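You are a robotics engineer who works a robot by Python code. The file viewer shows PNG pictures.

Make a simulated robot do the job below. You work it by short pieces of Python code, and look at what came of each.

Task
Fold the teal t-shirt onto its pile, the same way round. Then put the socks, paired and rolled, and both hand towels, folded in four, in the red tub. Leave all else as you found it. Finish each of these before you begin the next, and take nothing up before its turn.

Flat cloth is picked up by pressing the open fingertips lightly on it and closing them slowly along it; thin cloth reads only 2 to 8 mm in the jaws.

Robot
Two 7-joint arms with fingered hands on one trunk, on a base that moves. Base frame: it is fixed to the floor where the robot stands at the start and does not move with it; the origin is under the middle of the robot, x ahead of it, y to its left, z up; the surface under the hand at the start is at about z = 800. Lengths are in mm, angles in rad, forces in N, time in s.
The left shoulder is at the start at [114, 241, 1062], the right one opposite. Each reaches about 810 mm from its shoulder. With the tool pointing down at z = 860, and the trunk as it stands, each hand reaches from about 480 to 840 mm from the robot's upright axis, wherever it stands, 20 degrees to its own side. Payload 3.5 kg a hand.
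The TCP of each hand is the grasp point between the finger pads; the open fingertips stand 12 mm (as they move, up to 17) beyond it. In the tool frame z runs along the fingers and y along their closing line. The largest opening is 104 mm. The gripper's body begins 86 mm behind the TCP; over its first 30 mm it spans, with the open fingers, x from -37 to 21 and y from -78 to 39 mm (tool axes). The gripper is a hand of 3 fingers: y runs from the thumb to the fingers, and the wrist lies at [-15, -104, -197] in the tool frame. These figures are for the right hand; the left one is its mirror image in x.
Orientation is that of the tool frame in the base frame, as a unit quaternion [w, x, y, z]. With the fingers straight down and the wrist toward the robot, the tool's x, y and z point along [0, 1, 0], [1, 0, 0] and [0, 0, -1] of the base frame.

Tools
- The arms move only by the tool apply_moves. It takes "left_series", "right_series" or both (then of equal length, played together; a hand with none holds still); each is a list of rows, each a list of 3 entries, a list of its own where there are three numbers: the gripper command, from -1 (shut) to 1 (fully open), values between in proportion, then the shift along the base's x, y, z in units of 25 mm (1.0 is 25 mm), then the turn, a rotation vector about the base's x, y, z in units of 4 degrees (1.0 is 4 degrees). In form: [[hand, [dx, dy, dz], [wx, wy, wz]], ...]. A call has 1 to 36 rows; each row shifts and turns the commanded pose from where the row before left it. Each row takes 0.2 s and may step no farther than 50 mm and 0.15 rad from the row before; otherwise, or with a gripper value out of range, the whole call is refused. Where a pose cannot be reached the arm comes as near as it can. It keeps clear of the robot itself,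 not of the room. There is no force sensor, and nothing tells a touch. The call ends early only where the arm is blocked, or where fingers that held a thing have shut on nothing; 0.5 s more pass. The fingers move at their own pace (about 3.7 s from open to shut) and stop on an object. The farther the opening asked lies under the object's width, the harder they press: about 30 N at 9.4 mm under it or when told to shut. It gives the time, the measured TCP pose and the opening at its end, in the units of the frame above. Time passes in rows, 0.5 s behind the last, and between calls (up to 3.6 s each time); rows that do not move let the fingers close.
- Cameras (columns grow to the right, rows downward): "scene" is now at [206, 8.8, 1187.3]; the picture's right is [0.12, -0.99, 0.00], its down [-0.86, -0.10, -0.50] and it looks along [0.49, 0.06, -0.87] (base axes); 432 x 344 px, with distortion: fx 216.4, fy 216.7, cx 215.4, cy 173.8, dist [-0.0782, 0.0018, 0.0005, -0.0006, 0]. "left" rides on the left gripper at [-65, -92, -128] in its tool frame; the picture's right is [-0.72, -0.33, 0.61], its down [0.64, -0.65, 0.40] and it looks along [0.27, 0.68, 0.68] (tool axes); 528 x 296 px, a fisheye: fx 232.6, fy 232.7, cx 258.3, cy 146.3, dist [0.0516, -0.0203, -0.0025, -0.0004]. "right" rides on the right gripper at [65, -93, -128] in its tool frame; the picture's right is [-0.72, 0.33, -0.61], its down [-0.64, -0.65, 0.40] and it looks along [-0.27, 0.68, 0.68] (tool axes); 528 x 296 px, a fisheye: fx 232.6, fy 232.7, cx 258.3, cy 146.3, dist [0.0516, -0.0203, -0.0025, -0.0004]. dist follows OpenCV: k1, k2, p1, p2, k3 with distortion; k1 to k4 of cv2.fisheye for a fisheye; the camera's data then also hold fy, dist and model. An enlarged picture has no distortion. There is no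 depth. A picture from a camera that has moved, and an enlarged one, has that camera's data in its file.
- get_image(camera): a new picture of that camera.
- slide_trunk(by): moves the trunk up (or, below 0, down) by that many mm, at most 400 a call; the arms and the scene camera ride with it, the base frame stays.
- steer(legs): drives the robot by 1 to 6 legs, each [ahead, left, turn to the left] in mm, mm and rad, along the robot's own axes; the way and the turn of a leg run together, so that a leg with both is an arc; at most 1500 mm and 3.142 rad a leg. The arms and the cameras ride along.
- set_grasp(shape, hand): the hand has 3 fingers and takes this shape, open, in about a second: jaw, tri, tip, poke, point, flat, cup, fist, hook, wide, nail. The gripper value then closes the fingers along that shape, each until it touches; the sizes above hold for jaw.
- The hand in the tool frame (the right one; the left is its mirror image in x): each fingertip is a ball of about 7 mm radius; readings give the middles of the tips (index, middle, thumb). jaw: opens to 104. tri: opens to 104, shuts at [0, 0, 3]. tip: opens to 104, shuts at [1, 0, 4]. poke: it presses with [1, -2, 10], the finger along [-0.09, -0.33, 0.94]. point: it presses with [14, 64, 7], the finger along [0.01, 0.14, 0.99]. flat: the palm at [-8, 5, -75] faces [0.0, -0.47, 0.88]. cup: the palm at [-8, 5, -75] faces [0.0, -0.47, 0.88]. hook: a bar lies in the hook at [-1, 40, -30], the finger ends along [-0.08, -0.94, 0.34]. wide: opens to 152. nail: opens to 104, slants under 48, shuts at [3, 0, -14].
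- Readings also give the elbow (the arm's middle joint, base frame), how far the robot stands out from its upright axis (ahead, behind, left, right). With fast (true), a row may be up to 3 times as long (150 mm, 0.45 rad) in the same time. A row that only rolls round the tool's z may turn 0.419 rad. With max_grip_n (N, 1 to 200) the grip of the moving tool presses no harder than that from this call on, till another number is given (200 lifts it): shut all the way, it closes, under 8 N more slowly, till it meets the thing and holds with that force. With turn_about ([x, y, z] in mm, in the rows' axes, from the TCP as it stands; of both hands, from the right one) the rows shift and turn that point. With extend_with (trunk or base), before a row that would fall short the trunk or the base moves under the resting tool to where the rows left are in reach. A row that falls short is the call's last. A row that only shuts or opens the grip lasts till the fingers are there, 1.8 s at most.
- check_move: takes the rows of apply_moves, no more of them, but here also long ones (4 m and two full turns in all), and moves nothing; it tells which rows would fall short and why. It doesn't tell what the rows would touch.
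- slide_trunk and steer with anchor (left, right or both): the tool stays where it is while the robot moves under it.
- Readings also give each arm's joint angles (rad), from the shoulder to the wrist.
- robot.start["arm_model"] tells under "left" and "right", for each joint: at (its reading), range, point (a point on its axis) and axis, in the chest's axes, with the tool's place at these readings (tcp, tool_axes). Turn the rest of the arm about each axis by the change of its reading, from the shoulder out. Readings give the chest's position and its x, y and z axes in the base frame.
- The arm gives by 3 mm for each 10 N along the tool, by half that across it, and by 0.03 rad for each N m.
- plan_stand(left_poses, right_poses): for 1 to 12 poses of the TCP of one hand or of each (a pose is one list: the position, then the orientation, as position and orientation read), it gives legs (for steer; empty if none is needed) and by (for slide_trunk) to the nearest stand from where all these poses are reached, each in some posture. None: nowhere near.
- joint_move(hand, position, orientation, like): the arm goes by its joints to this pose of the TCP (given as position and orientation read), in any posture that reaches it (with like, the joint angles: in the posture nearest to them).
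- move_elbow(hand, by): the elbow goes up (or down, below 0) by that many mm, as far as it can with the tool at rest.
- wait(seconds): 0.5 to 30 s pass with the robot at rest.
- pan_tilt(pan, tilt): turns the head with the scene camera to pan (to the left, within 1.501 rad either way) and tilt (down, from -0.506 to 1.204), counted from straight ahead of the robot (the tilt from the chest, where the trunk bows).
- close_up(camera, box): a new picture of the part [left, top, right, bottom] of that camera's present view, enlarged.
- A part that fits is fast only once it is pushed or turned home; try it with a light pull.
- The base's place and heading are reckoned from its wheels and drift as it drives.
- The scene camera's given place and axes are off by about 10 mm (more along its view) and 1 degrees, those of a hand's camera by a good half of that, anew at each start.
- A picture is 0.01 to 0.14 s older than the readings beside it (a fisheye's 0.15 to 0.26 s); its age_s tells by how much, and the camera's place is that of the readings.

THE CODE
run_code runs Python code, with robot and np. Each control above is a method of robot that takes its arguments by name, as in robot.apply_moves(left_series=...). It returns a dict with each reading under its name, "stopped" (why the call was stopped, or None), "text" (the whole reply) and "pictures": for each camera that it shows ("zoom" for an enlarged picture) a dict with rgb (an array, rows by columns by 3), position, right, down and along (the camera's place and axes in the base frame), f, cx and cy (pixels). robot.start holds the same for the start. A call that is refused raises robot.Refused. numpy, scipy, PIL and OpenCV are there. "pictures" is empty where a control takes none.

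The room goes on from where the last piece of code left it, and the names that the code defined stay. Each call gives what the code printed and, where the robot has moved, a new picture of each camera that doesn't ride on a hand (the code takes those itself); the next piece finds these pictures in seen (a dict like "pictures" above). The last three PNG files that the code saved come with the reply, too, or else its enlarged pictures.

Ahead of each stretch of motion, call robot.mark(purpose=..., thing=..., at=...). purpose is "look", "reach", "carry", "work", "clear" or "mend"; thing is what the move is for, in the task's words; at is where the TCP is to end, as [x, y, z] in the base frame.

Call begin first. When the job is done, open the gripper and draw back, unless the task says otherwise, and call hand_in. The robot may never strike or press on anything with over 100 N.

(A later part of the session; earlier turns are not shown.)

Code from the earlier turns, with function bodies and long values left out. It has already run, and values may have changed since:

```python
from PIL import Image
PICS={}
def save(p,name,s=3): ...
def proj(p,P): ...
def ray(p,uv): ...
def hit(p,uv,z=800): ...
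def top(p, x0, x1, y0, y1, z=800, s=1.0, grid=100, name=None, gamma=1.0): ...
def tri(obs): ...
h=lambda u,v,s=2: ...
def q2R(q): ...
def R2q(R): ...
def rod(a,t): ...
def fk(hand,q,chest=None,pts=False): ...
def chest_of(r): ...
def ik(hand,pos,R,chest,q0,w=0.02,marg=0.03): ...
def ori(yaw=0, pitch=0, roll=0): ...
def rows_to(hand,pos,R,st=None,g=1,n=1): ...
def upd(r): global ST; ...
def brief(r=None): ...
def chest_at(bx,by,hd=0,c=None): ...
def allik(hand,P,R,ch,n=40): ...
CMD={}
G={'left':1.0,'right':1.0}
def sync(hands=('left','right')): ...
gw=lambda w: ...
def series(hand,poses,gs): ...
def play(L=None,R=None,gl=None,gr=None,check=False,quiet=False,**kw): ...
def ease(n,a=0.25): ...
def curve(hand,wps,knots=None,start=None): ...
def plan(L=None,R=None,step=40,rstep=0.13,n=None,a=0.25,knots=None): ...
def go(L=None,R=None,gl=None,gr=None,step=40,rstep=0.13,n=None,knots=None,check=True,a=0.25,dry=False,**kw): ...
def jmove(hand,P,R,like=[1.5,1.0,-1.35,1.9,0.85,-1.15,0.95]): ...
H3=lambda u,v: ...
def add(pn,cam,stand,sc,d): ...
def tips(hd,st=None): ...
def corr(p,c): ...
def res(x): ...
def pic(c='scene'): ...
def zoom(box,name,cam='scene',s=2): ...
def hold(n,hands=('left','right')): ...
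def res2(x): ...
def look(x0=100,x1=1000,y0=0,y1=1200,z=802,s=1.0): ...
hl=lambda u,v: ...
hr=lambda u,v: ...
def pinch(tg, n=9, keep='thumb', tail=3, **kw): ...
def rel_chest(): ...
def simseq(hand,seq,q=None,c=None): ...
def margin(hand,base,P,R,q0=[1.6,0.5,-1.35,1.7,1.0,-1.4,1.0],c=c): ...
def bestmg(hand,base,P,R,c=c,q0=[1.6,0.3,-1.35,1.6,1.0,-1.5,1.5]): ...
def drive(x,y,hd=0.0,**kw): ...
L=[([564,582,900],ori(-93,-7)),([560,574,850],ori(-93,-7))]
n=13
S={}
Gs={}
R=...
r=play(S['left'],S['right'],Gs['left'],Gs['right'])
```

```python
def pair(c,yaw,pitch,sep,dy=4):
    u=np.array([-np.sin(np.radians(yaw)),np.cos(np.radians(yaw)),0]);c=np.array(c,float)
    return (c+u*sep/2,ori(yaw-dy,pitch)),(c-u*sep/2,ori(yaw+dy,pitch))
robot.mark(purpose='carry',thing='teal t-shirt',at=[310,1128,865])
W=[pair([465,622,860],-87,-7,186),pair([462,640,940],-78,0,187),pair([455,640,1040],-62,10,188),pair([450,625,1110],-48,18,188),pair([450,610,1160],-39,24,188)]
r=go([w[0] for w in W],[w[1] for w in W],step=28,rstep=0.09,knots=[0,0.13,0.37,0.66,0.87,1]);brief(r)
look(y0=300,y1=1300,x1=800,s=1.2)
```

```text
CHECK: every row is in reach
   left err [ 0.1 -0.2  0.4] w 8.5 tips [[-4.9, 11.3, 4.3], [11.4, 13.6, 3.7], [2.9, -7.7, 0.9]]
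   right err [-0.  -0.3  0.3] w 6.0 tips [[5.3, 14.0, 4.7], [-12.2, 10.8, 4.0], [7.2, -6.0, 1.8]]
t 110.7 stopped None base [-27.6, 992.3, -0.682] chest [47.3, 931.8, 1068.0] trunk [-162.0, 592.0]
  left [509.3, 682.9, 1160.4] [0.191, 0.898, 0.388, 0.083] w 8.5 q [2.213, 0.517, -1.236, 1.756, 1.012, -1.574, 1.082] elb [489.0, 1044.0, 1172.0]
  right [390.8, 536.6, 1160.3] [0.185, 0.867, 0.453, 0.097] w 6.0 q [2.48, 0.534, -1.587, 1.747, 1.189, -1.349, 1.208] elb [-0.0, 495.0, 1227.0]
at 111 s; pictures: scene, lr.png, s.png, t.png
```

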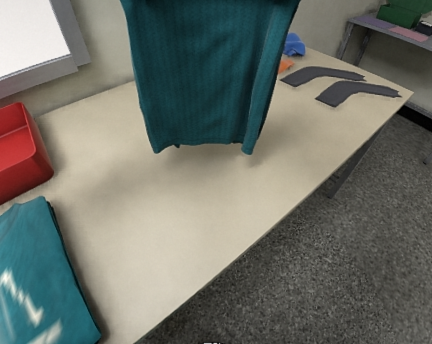

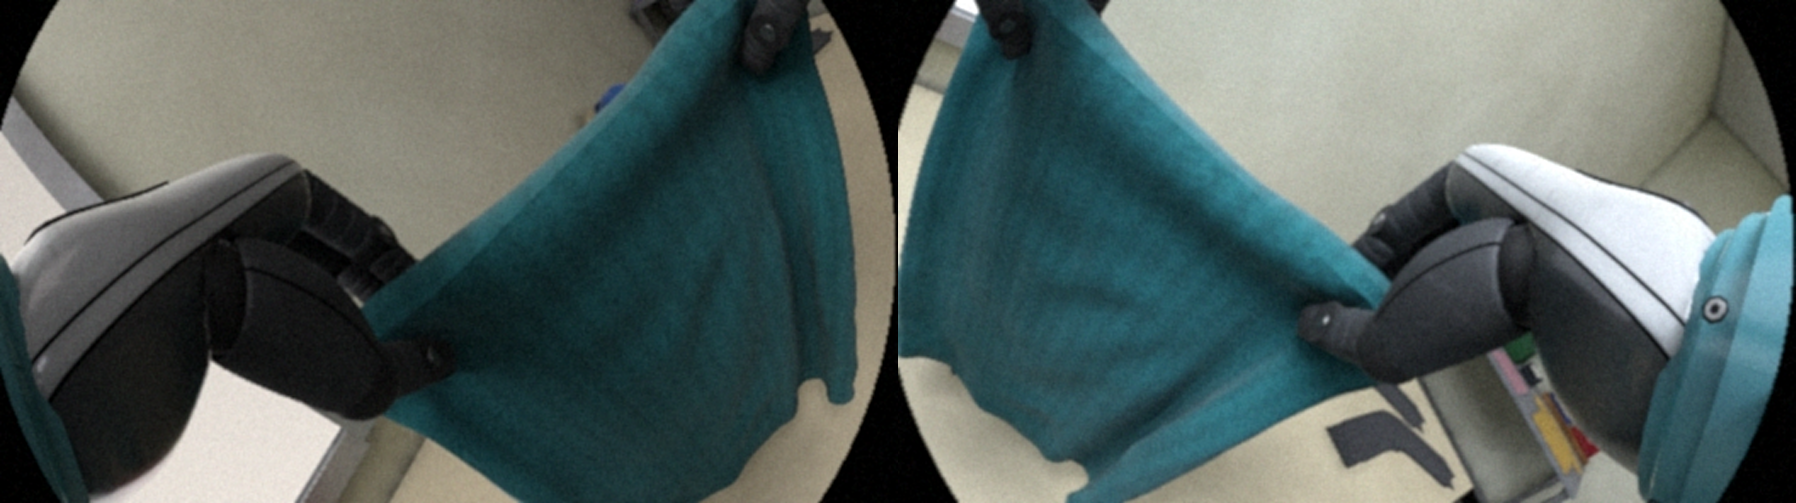

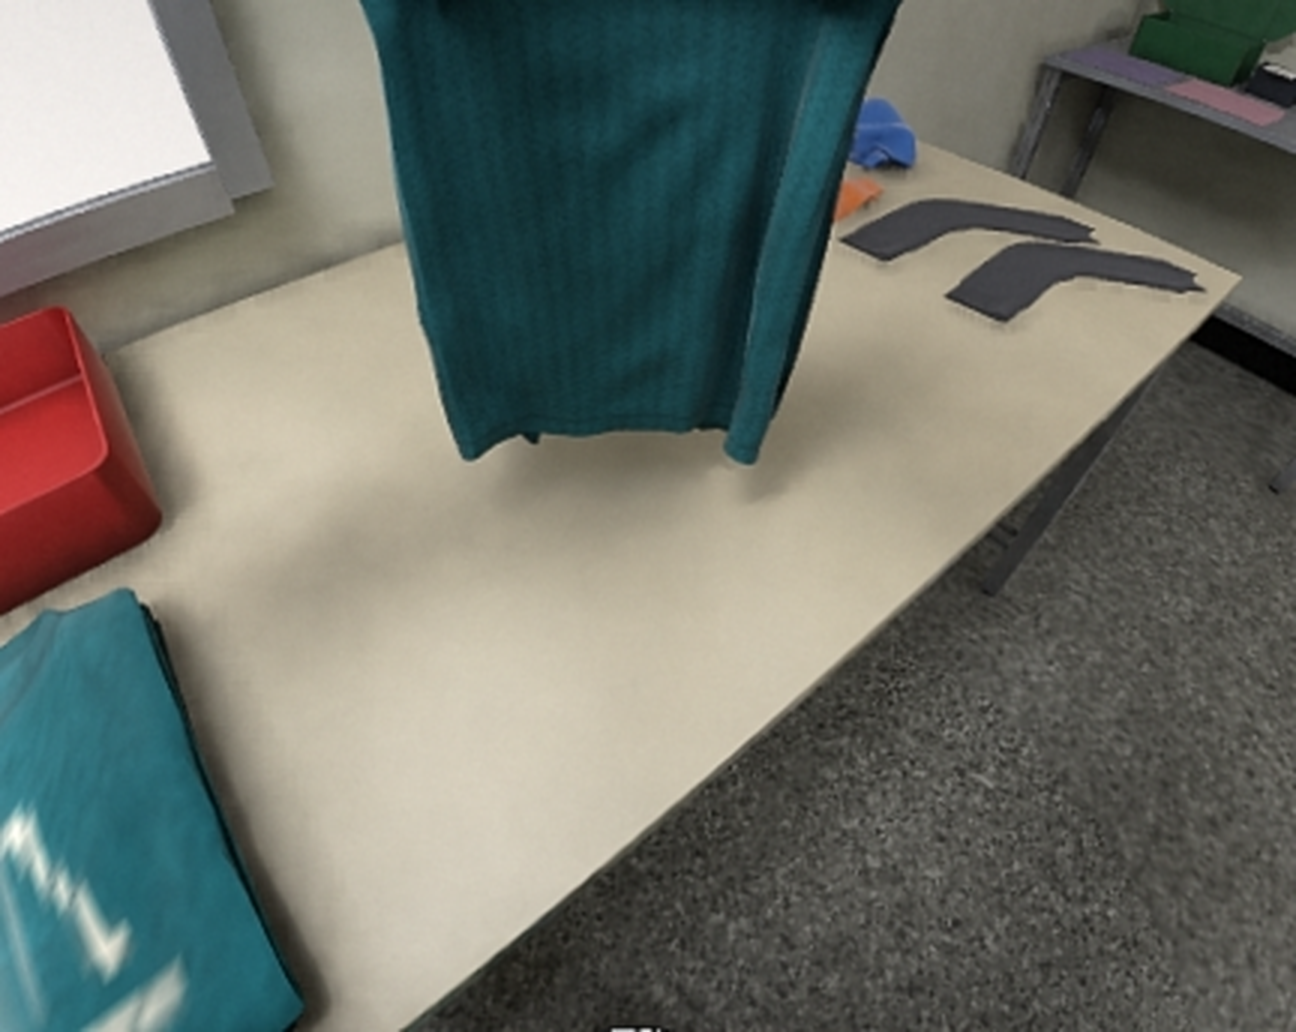

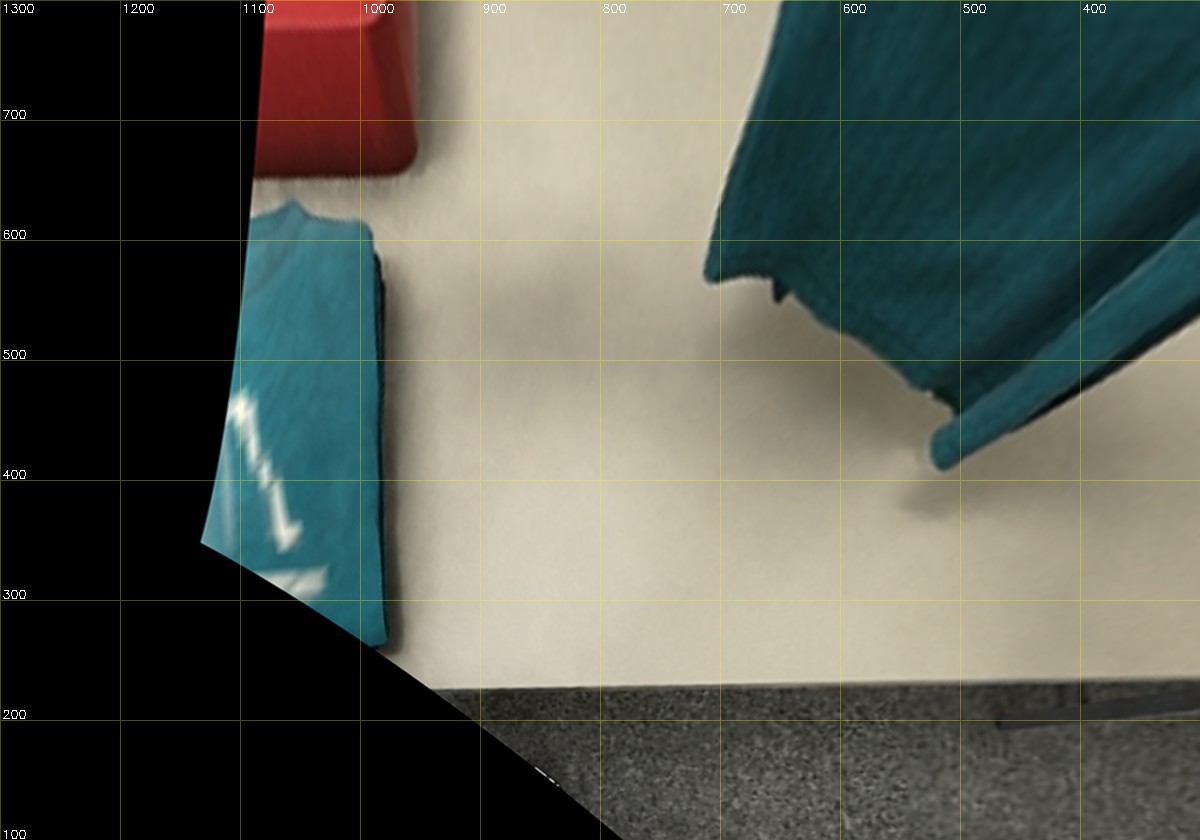

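```python
zoom([130,70,280,175],'za',s=3);zoom([380,170,528,296],'zl',cam='left',s=2);zoom([0,170,150,296],'zr',cam='right',s=2)
print(tri([(PICS['s'],H3(745,462)),(PICS['l'],hl(843,403)),(PICS['r'],hr(1073,502))]))
```

```text
(array([380.4, 567.3, 859. ]), array([4.6, 4.7, 7.1]))
at 112 s; pictures: za.png, zl.png, zr.png
```

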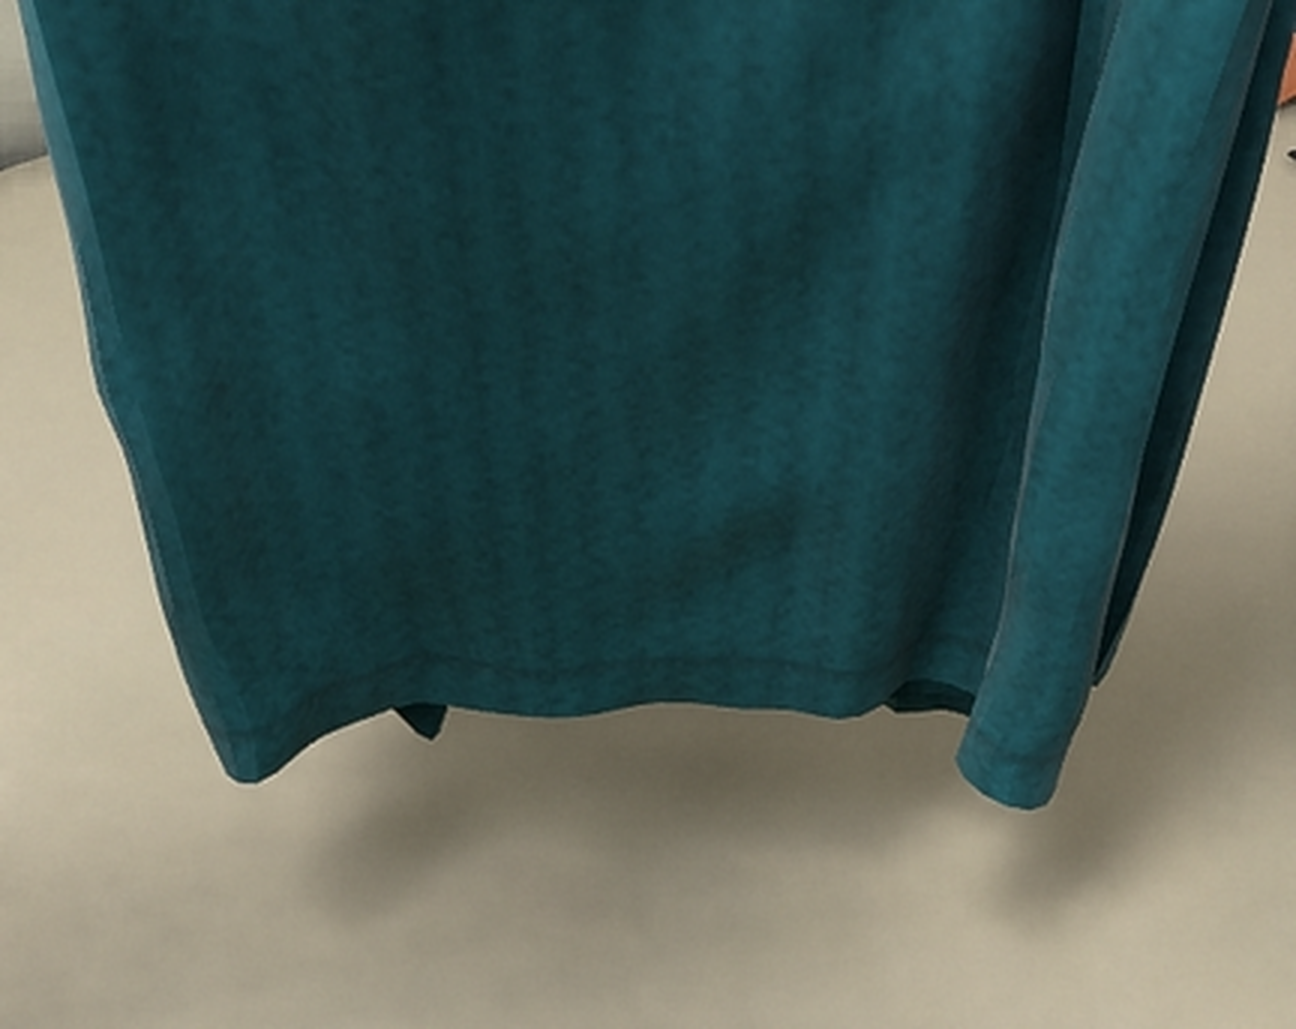

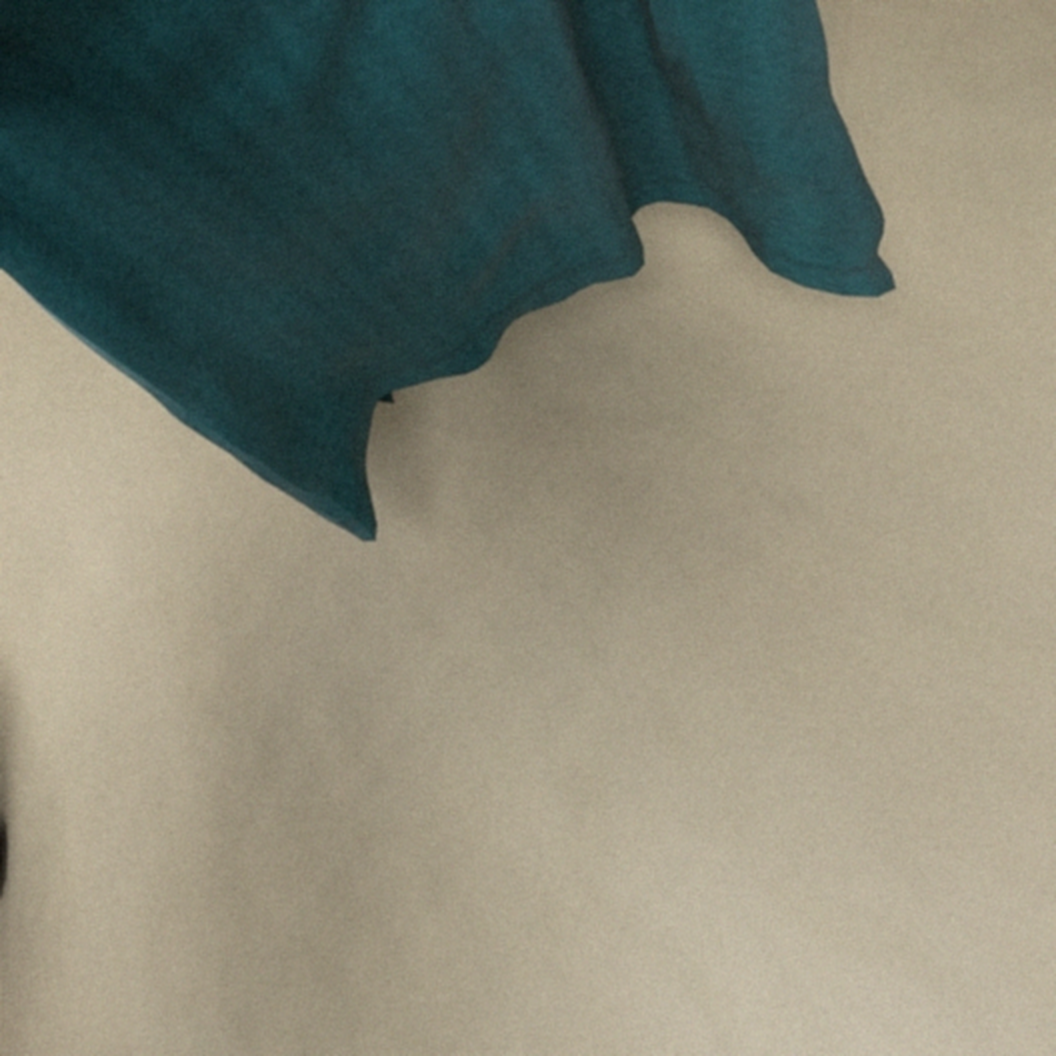

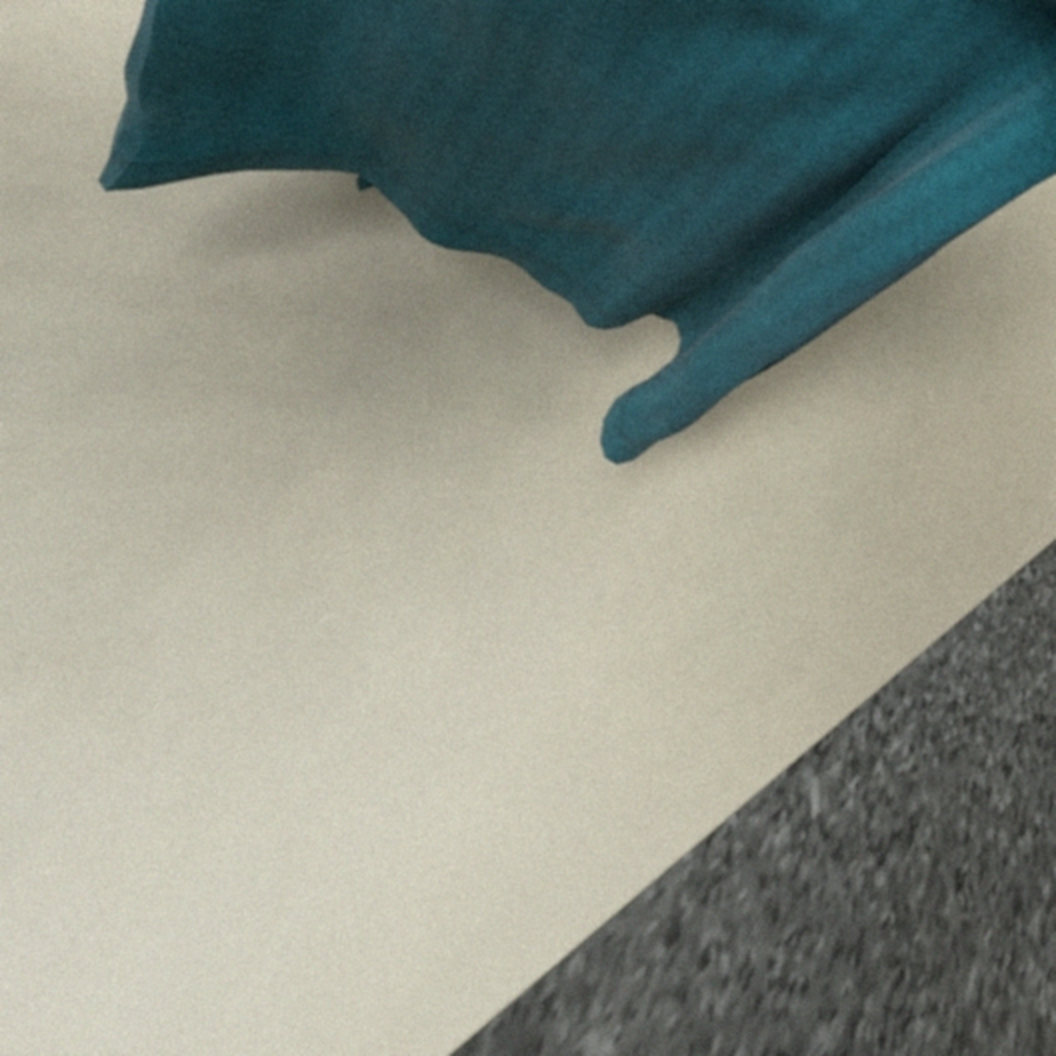

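```python
drive(-175,1122,0.0)
r=upd(robot.pan_tilt(pan=0.0,tilt=0.75))
look(y0=800,y1=1450,x0=150,x1=800,s=1.5,z=835);brief()
```

```text
base [-173.0, 1124.3, -0.02] None L [439.2, 1204.2, 1159.9] 7.0 R [435.0, 1016.6, 1160.2] 3.8
t 115.4 stopped None base [-173.2, 1124.4, -0.02] chest [-78.7, 1118.6, 1068.0] trunk [-162.0, 592.0]
  left [439.1, 1204.1, 1159.6] [0.154, 0.724, 0.657, 0.141] w 7.0 q [2.211, 0.515, -1.237, 1.758, 1.011, -1.573, 1.084] elb [202.0, 1478.0, 1172.0]
  right [434.9, 1017.2, 1159.9] [0.144, 0.673, 0.709, 0.152] w 3.8 q [2.48, 0.532, -1.588, 1.749, 1.187, -1.349, 1.211] elb [152.0, 744.0, 1227.0]
at 115 s; pictures: scene, lr.png, s.png, t.png
```

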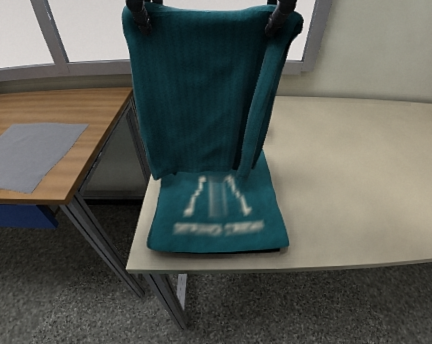

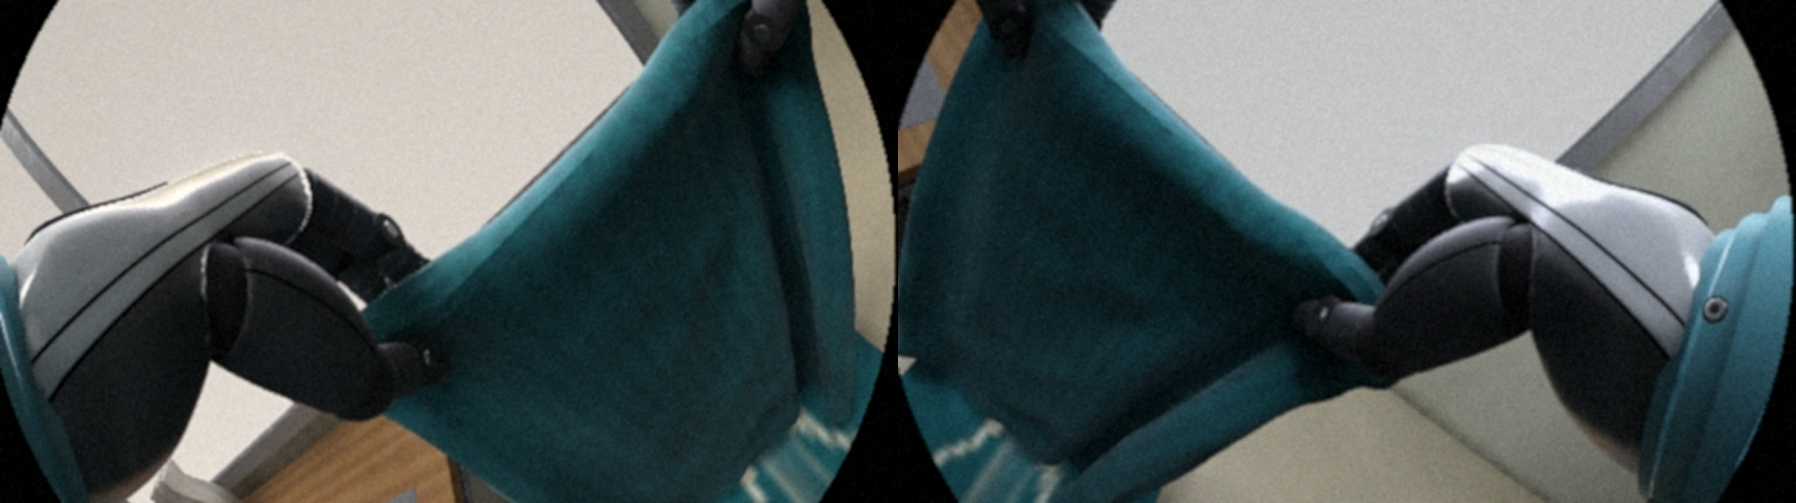

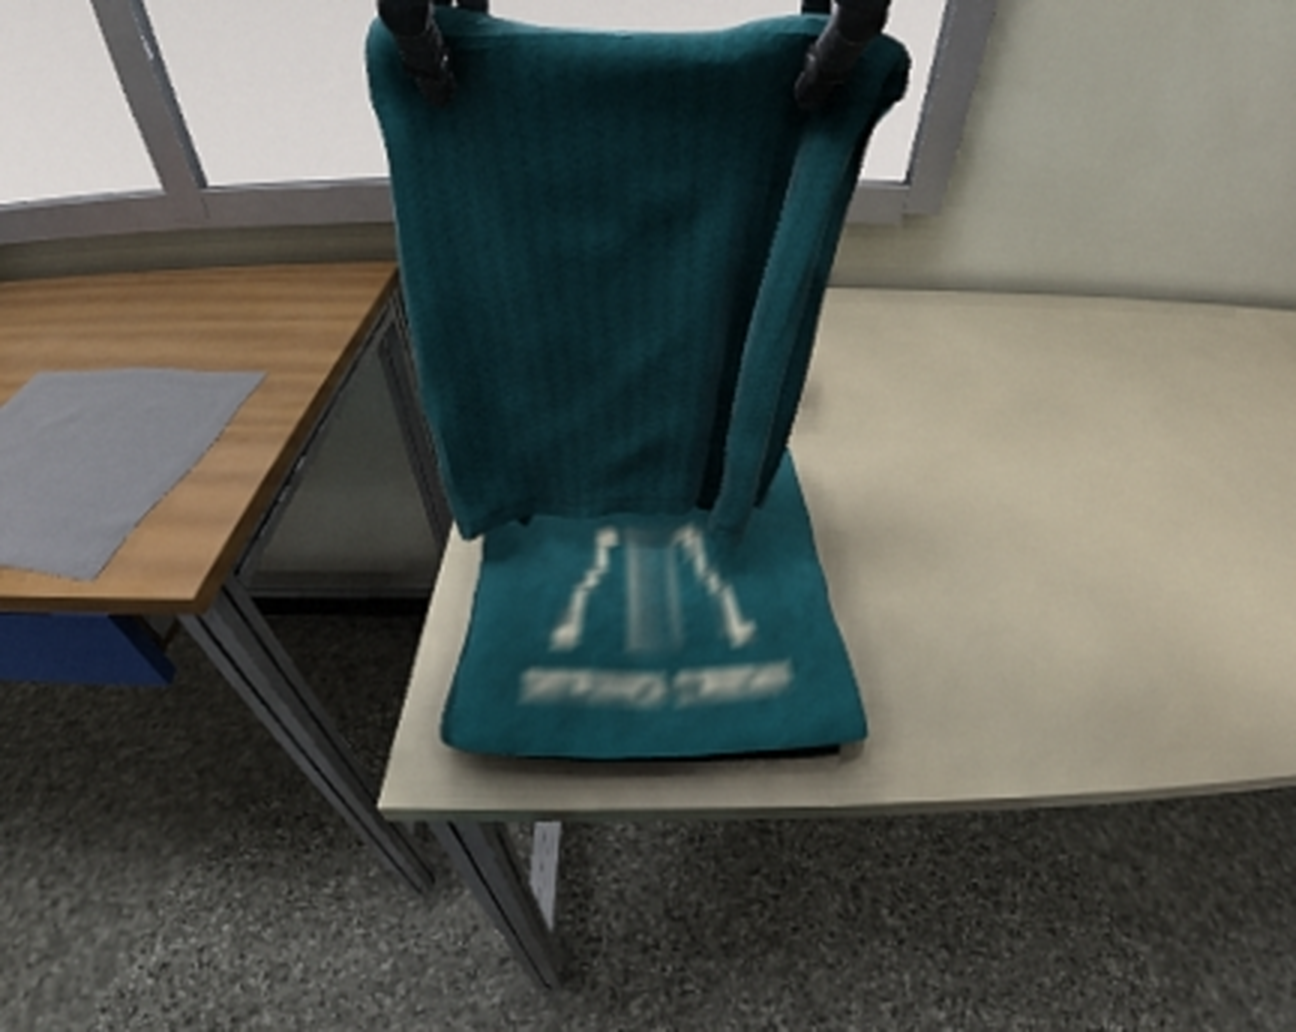

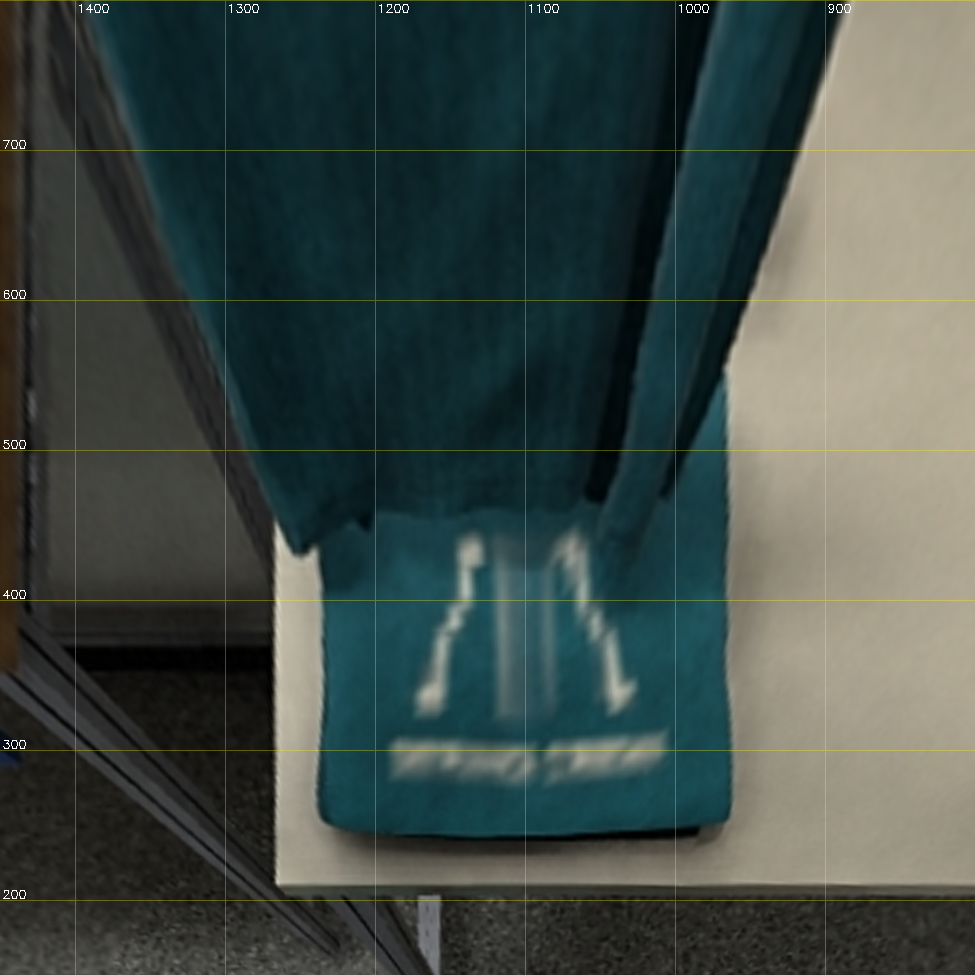

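```python
drive(-240,1100,0.0)
def pair2(c,pitch,yl,yr,sep=188):
    c=np.array(c,float);return (c+[0,sep/2,0],ori(yl,pitch)),(c-[0,sep/2,0],ori(yr,pitch))
W=[pair2([500,1082,1162],36,-8,14),pair2([603,1078,1155],45,-10,20)]
r=go([w[0] for w in W],[w[1] for w in W],step=40);brief(r)
look(y0=800,y1=1450,x0=150,x1=800,s=1.5,z=835);zoom([150,100,290,200],'za',s=3)
```

```text
base [-238.9, 1092.8, -0.007] None L [371.9, 1192.1, 1160.1] 7.0 R [371.2, 1005.0, 1160.5] 3.8
CHECK: every row is in reach
   left err [-0.6 -0.7 -0.9] w 7.0 tips [[-7.4, 9.2, 3.3], [9.9, 13.9, 4.8], [6.6, -7.2, 1.0]]
   right err [-0.5 -0.1 -1. ] w 3.5 tips [[4.2, 13.3, 4.8], [-11.8, 7.1, 2.8], [10.0, -5.3, 0.8]]
t 119.8 stopped None base [-239.2, 1092.6, -0.007] chest [-143.6, 1096.4, 1066.8] trunk [-162.0, 592.0]
  left [602.4, 1171.3, 1154.1] [0.29, 0.709, 0.594, 0.245] w 7.0 q [2.035, 0.176, -1.306, 0.822, 0.693, -0.691, 0.761] elb [171.0, 1362.0, 1128.0]
  right [602.5, 983.9, 1154.0] [0.218, 0.532, 0.756, 0.314] w 3.5 q [2.117, 0.305, -1.543, 0.798, 1.302, -0.436, 0.377] elb [159.0, 792.0, 1144.0]
at 123 s; pictures: scene, s.png, t.png, za.png
```

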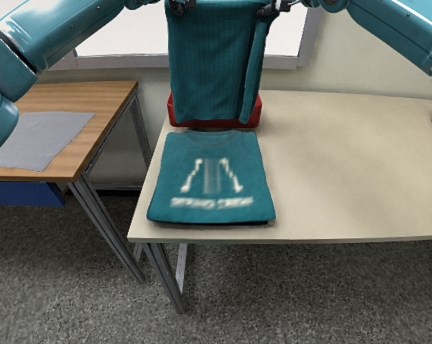

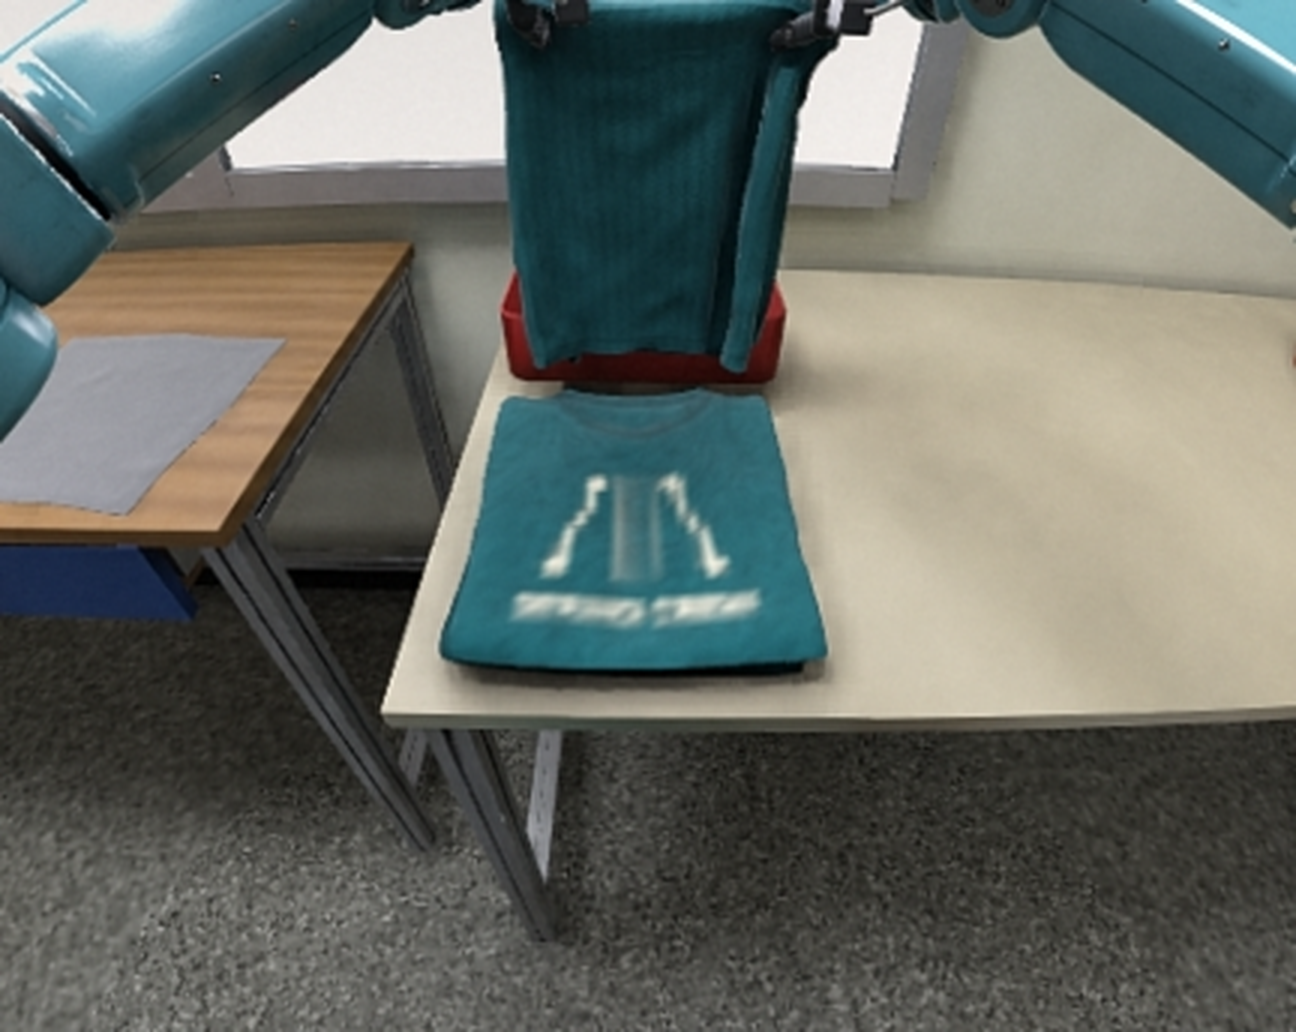

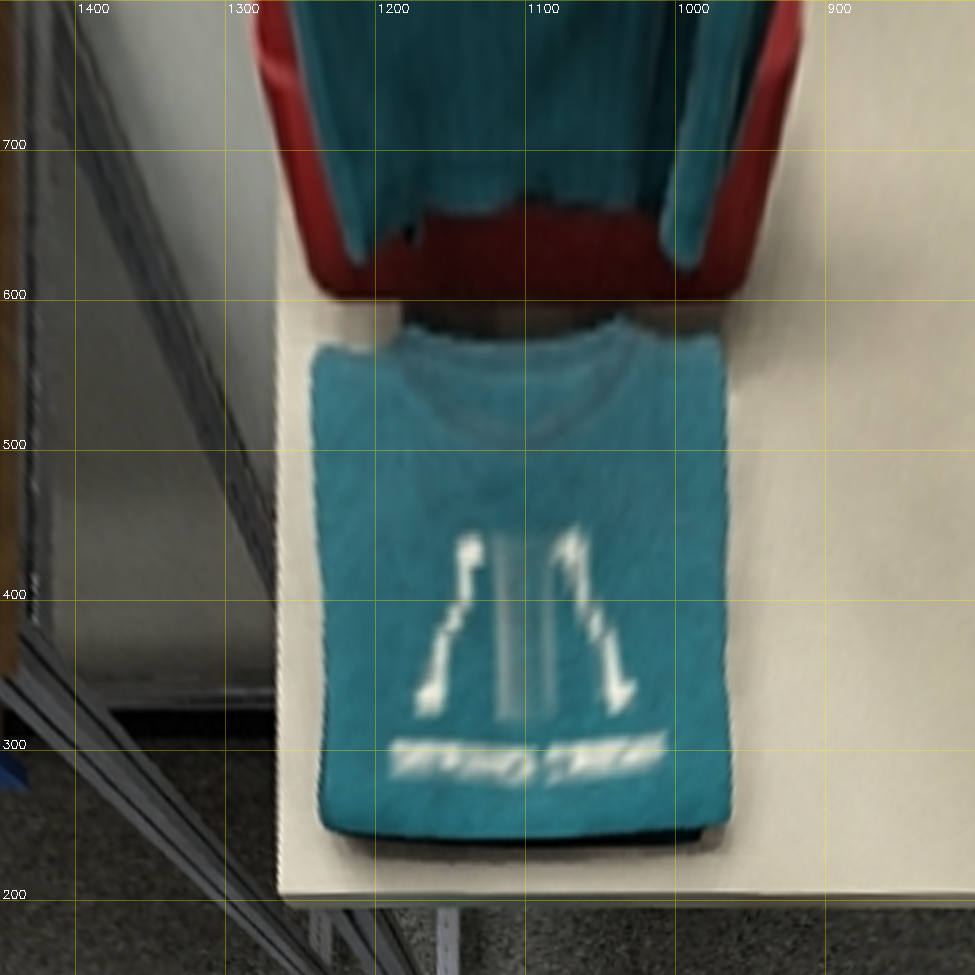

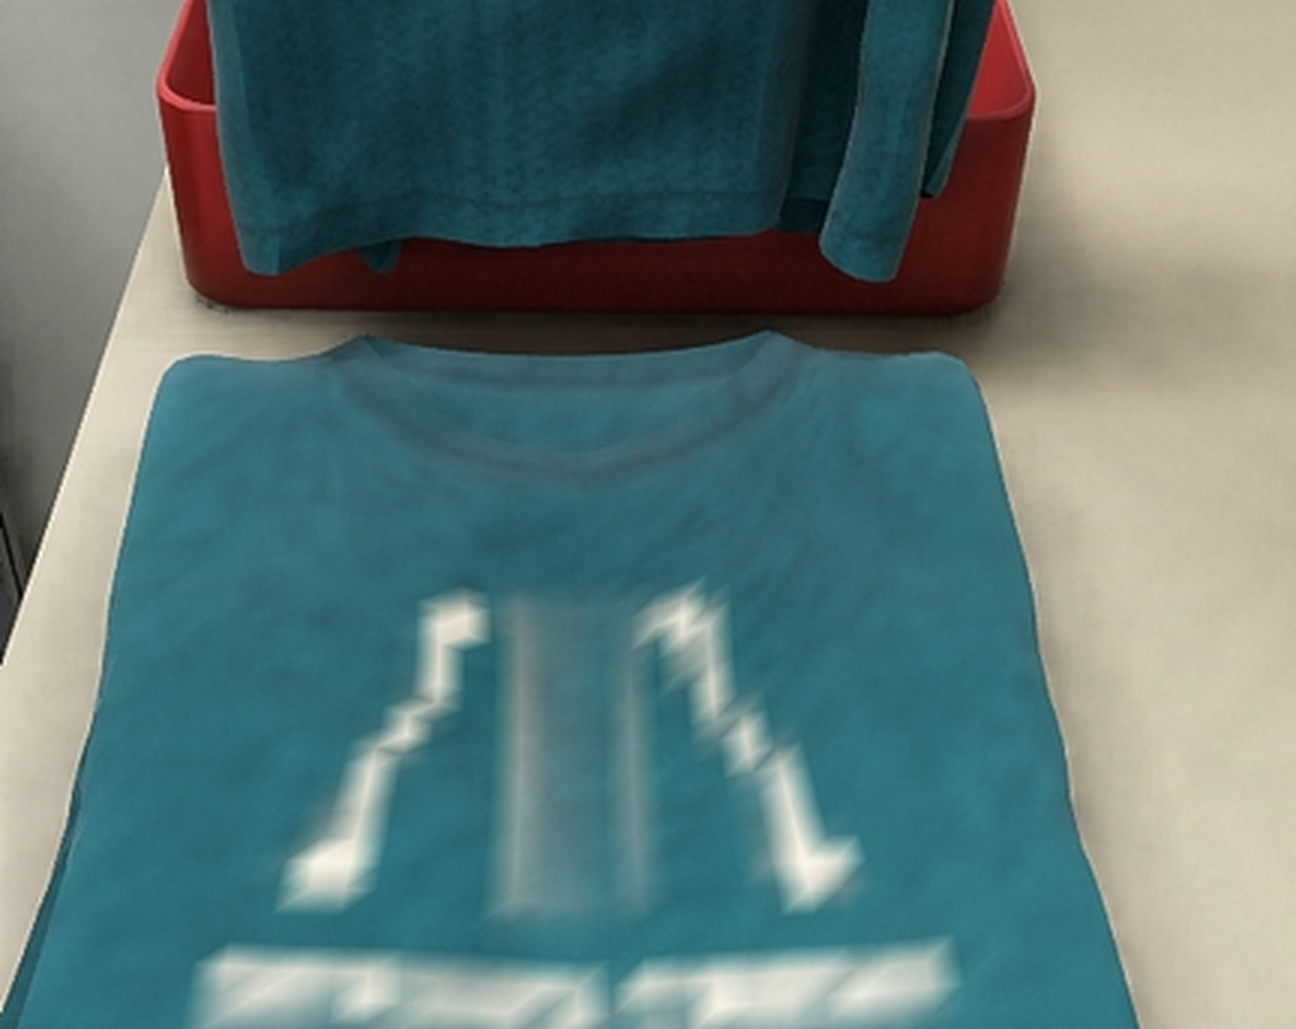

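```python
W=[pair2([578,1074,1132],45,-10,20),pair2([540,1088,1098],45,-10,20),pair2([480,1100,1045],45,-9,16),pair2([425,1102,990],45,-8,12)]
r=go([w[0] for w in W],[w[1] for w in W],step=22);brief(r)
look(y0=800,y1=1450,x0=150,x1=800,s=1.5,z=835);zoom([140,60,300,200],'za',s=3);Image.open('lr.png').save('lr2.png')
```

```text
CHECK: every row is in reach
   left err [ 0.4  0.2 -0.4] w 7.0 tips [[-7.4, 9.2, 3.3], [9.9, 13.9, 4.8], [6.6, -7.2, 1.0]]
   right err [-0.3  0.5  0. ] w 3.5 tips [[4.7, 13.6, 5.5], [-11.8, 7.1, 2.8], [10.0, -5.3, 0.8]]
t 126.3 stopped None base [-239.2, 1092.6, -0.007] chest [-144.3, 1096.5, 1068.5] trunk [-162.0, 592.0]
  left [425.4, 1196.2, 989.6] [0.288, 0.697, 0.605, 0.253] w 7.0 q [1.635, 0.677, -1.363, 2.037, 0.094, -1.229, 1.365] elb [125.0, 1503.0, 1018.0]
  right [424.7, 1008.5, 990.0] [0.239, 0.58, 0.719, 0.3] w 3.5 q [1.73, 0.688, -1.471, 2.021, 0.124, -1.127, 1.436] elb [124.0, 686.0, 1039.0]
at 127 s; pictures: scene, t.png, za.png, lr2.png
```

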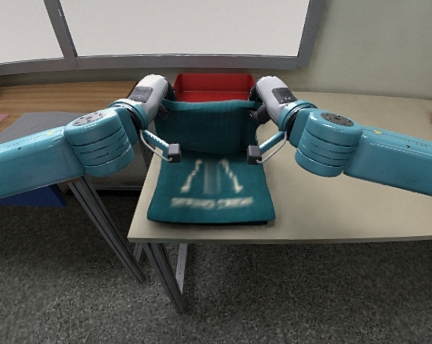

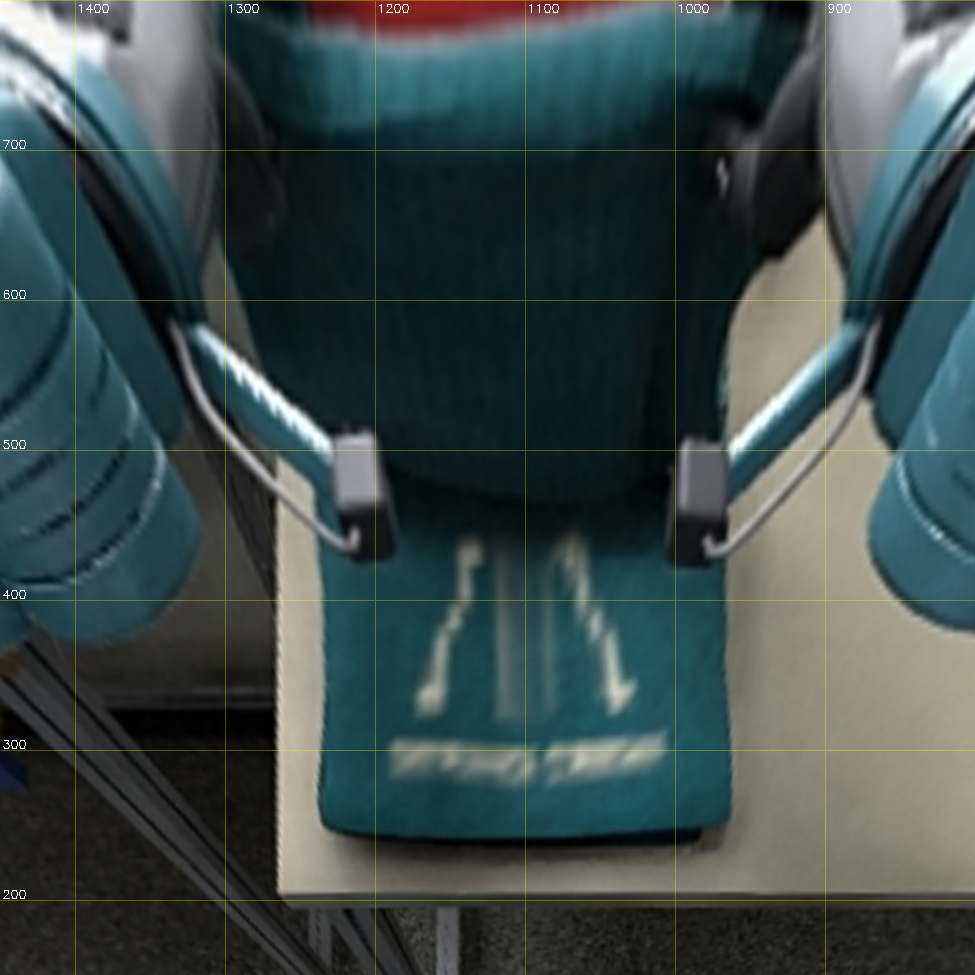

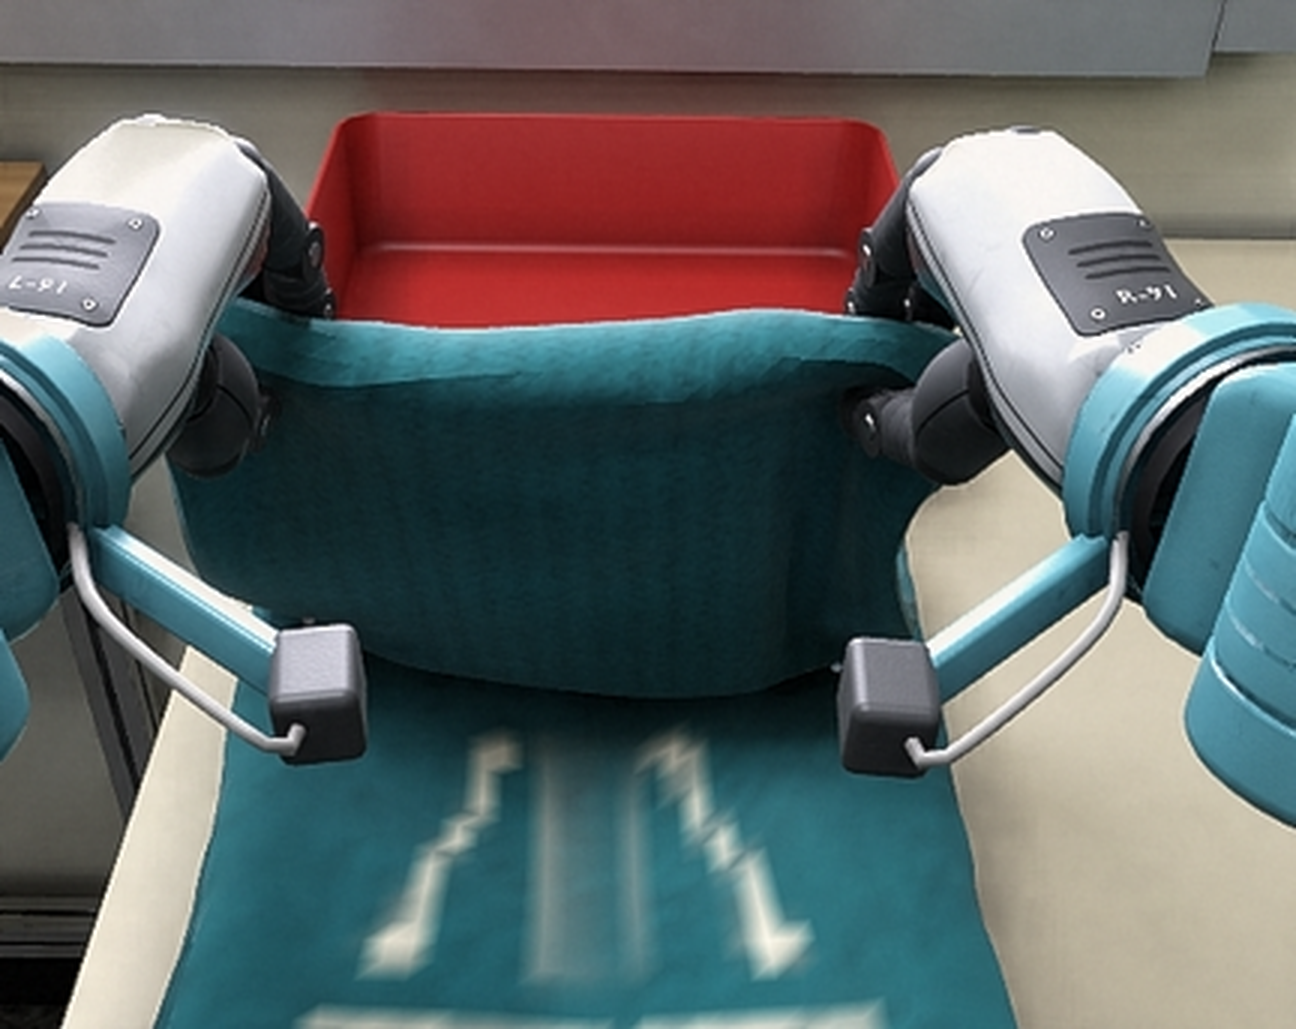

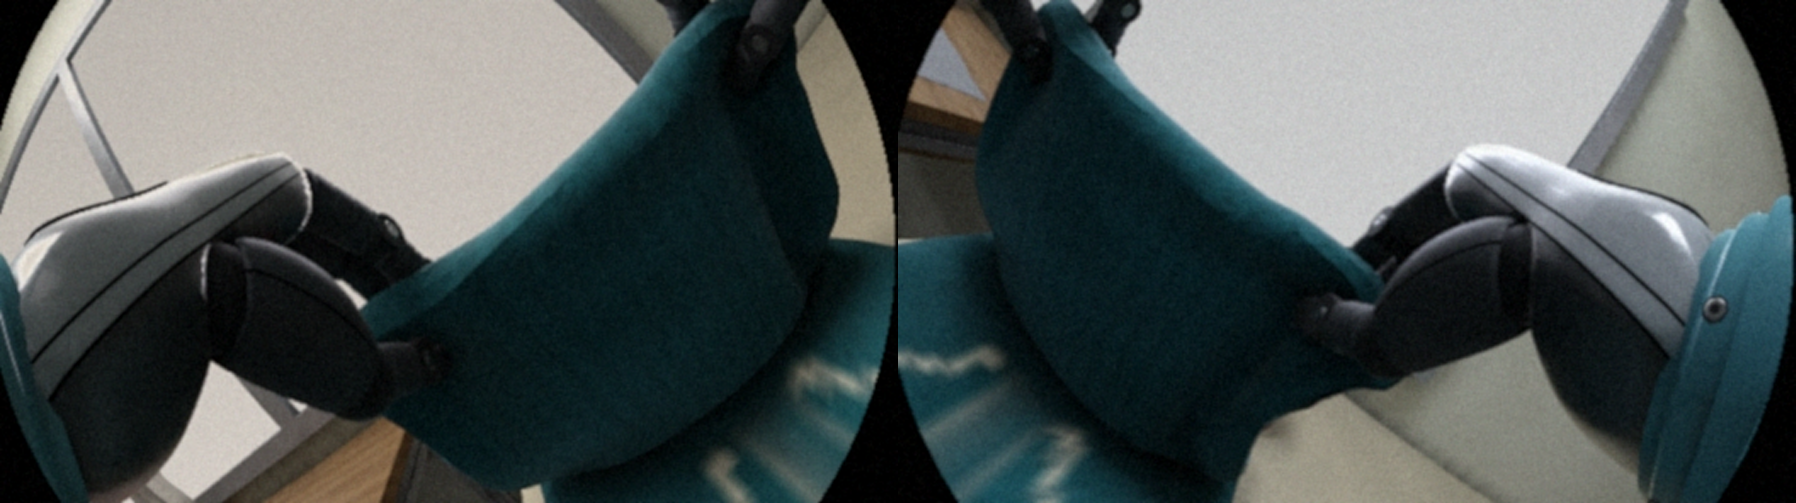

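```python
W=[pair2([365,1102,932],46,-6,8),pair2([322,1102,890],48,-4,5),pair2([300,1102,868],50,-3,3)]
r=go([w[0] for w in W],[w[1] for w in W],step=22);brief(r)
look(y0=800,y1=1450,x0=150,x1=800,s=1.5,z=850);zoom([130,90,300,240],'za',s=3);Image.open('lr.png').save('lr2.png')
```

```text
CHECK: every row is in reach
   left err [ 0.3  0.3 -0.7] w 7.0 tips [[-7.4, 9.2, 3.3], [9.9, 13.9, 4.8], [6.6, -7.2, 1.0]]
   right err [-0.5  0.6 -0.3] w 3.5 tips [[4.7, 13.6, 5.5], [-12.2, 7.2, 4.8], [10.0, -5.3, 0.8]]
t 129.0 stopped None base [-239.2, 1092.6, -0.007] chest [-144.2, 1096.5, 1068.6] trunk [-162.0, 592.0]
  left [300.3, 1196.3, 867.3] [0.306, 0.658, 0.623, 0.292] w 7.0 q [1.285, 0.674, -1.644, 2.34, -0.552, -1.63, 1.564] elb [91.0, 1502.0, 928.0]
  right [299.5, 1008.6, 867.7] [0.29, 0.624, 0.658, 0.307] w 3.5 q [1.377, 0.616, -1.733, 2.32, -0.51, -1.688, 1.623] elb [107.0, 704.0, 942.0]
at 131 s; pictures: scene, t.png, za.png, lr2.png
```

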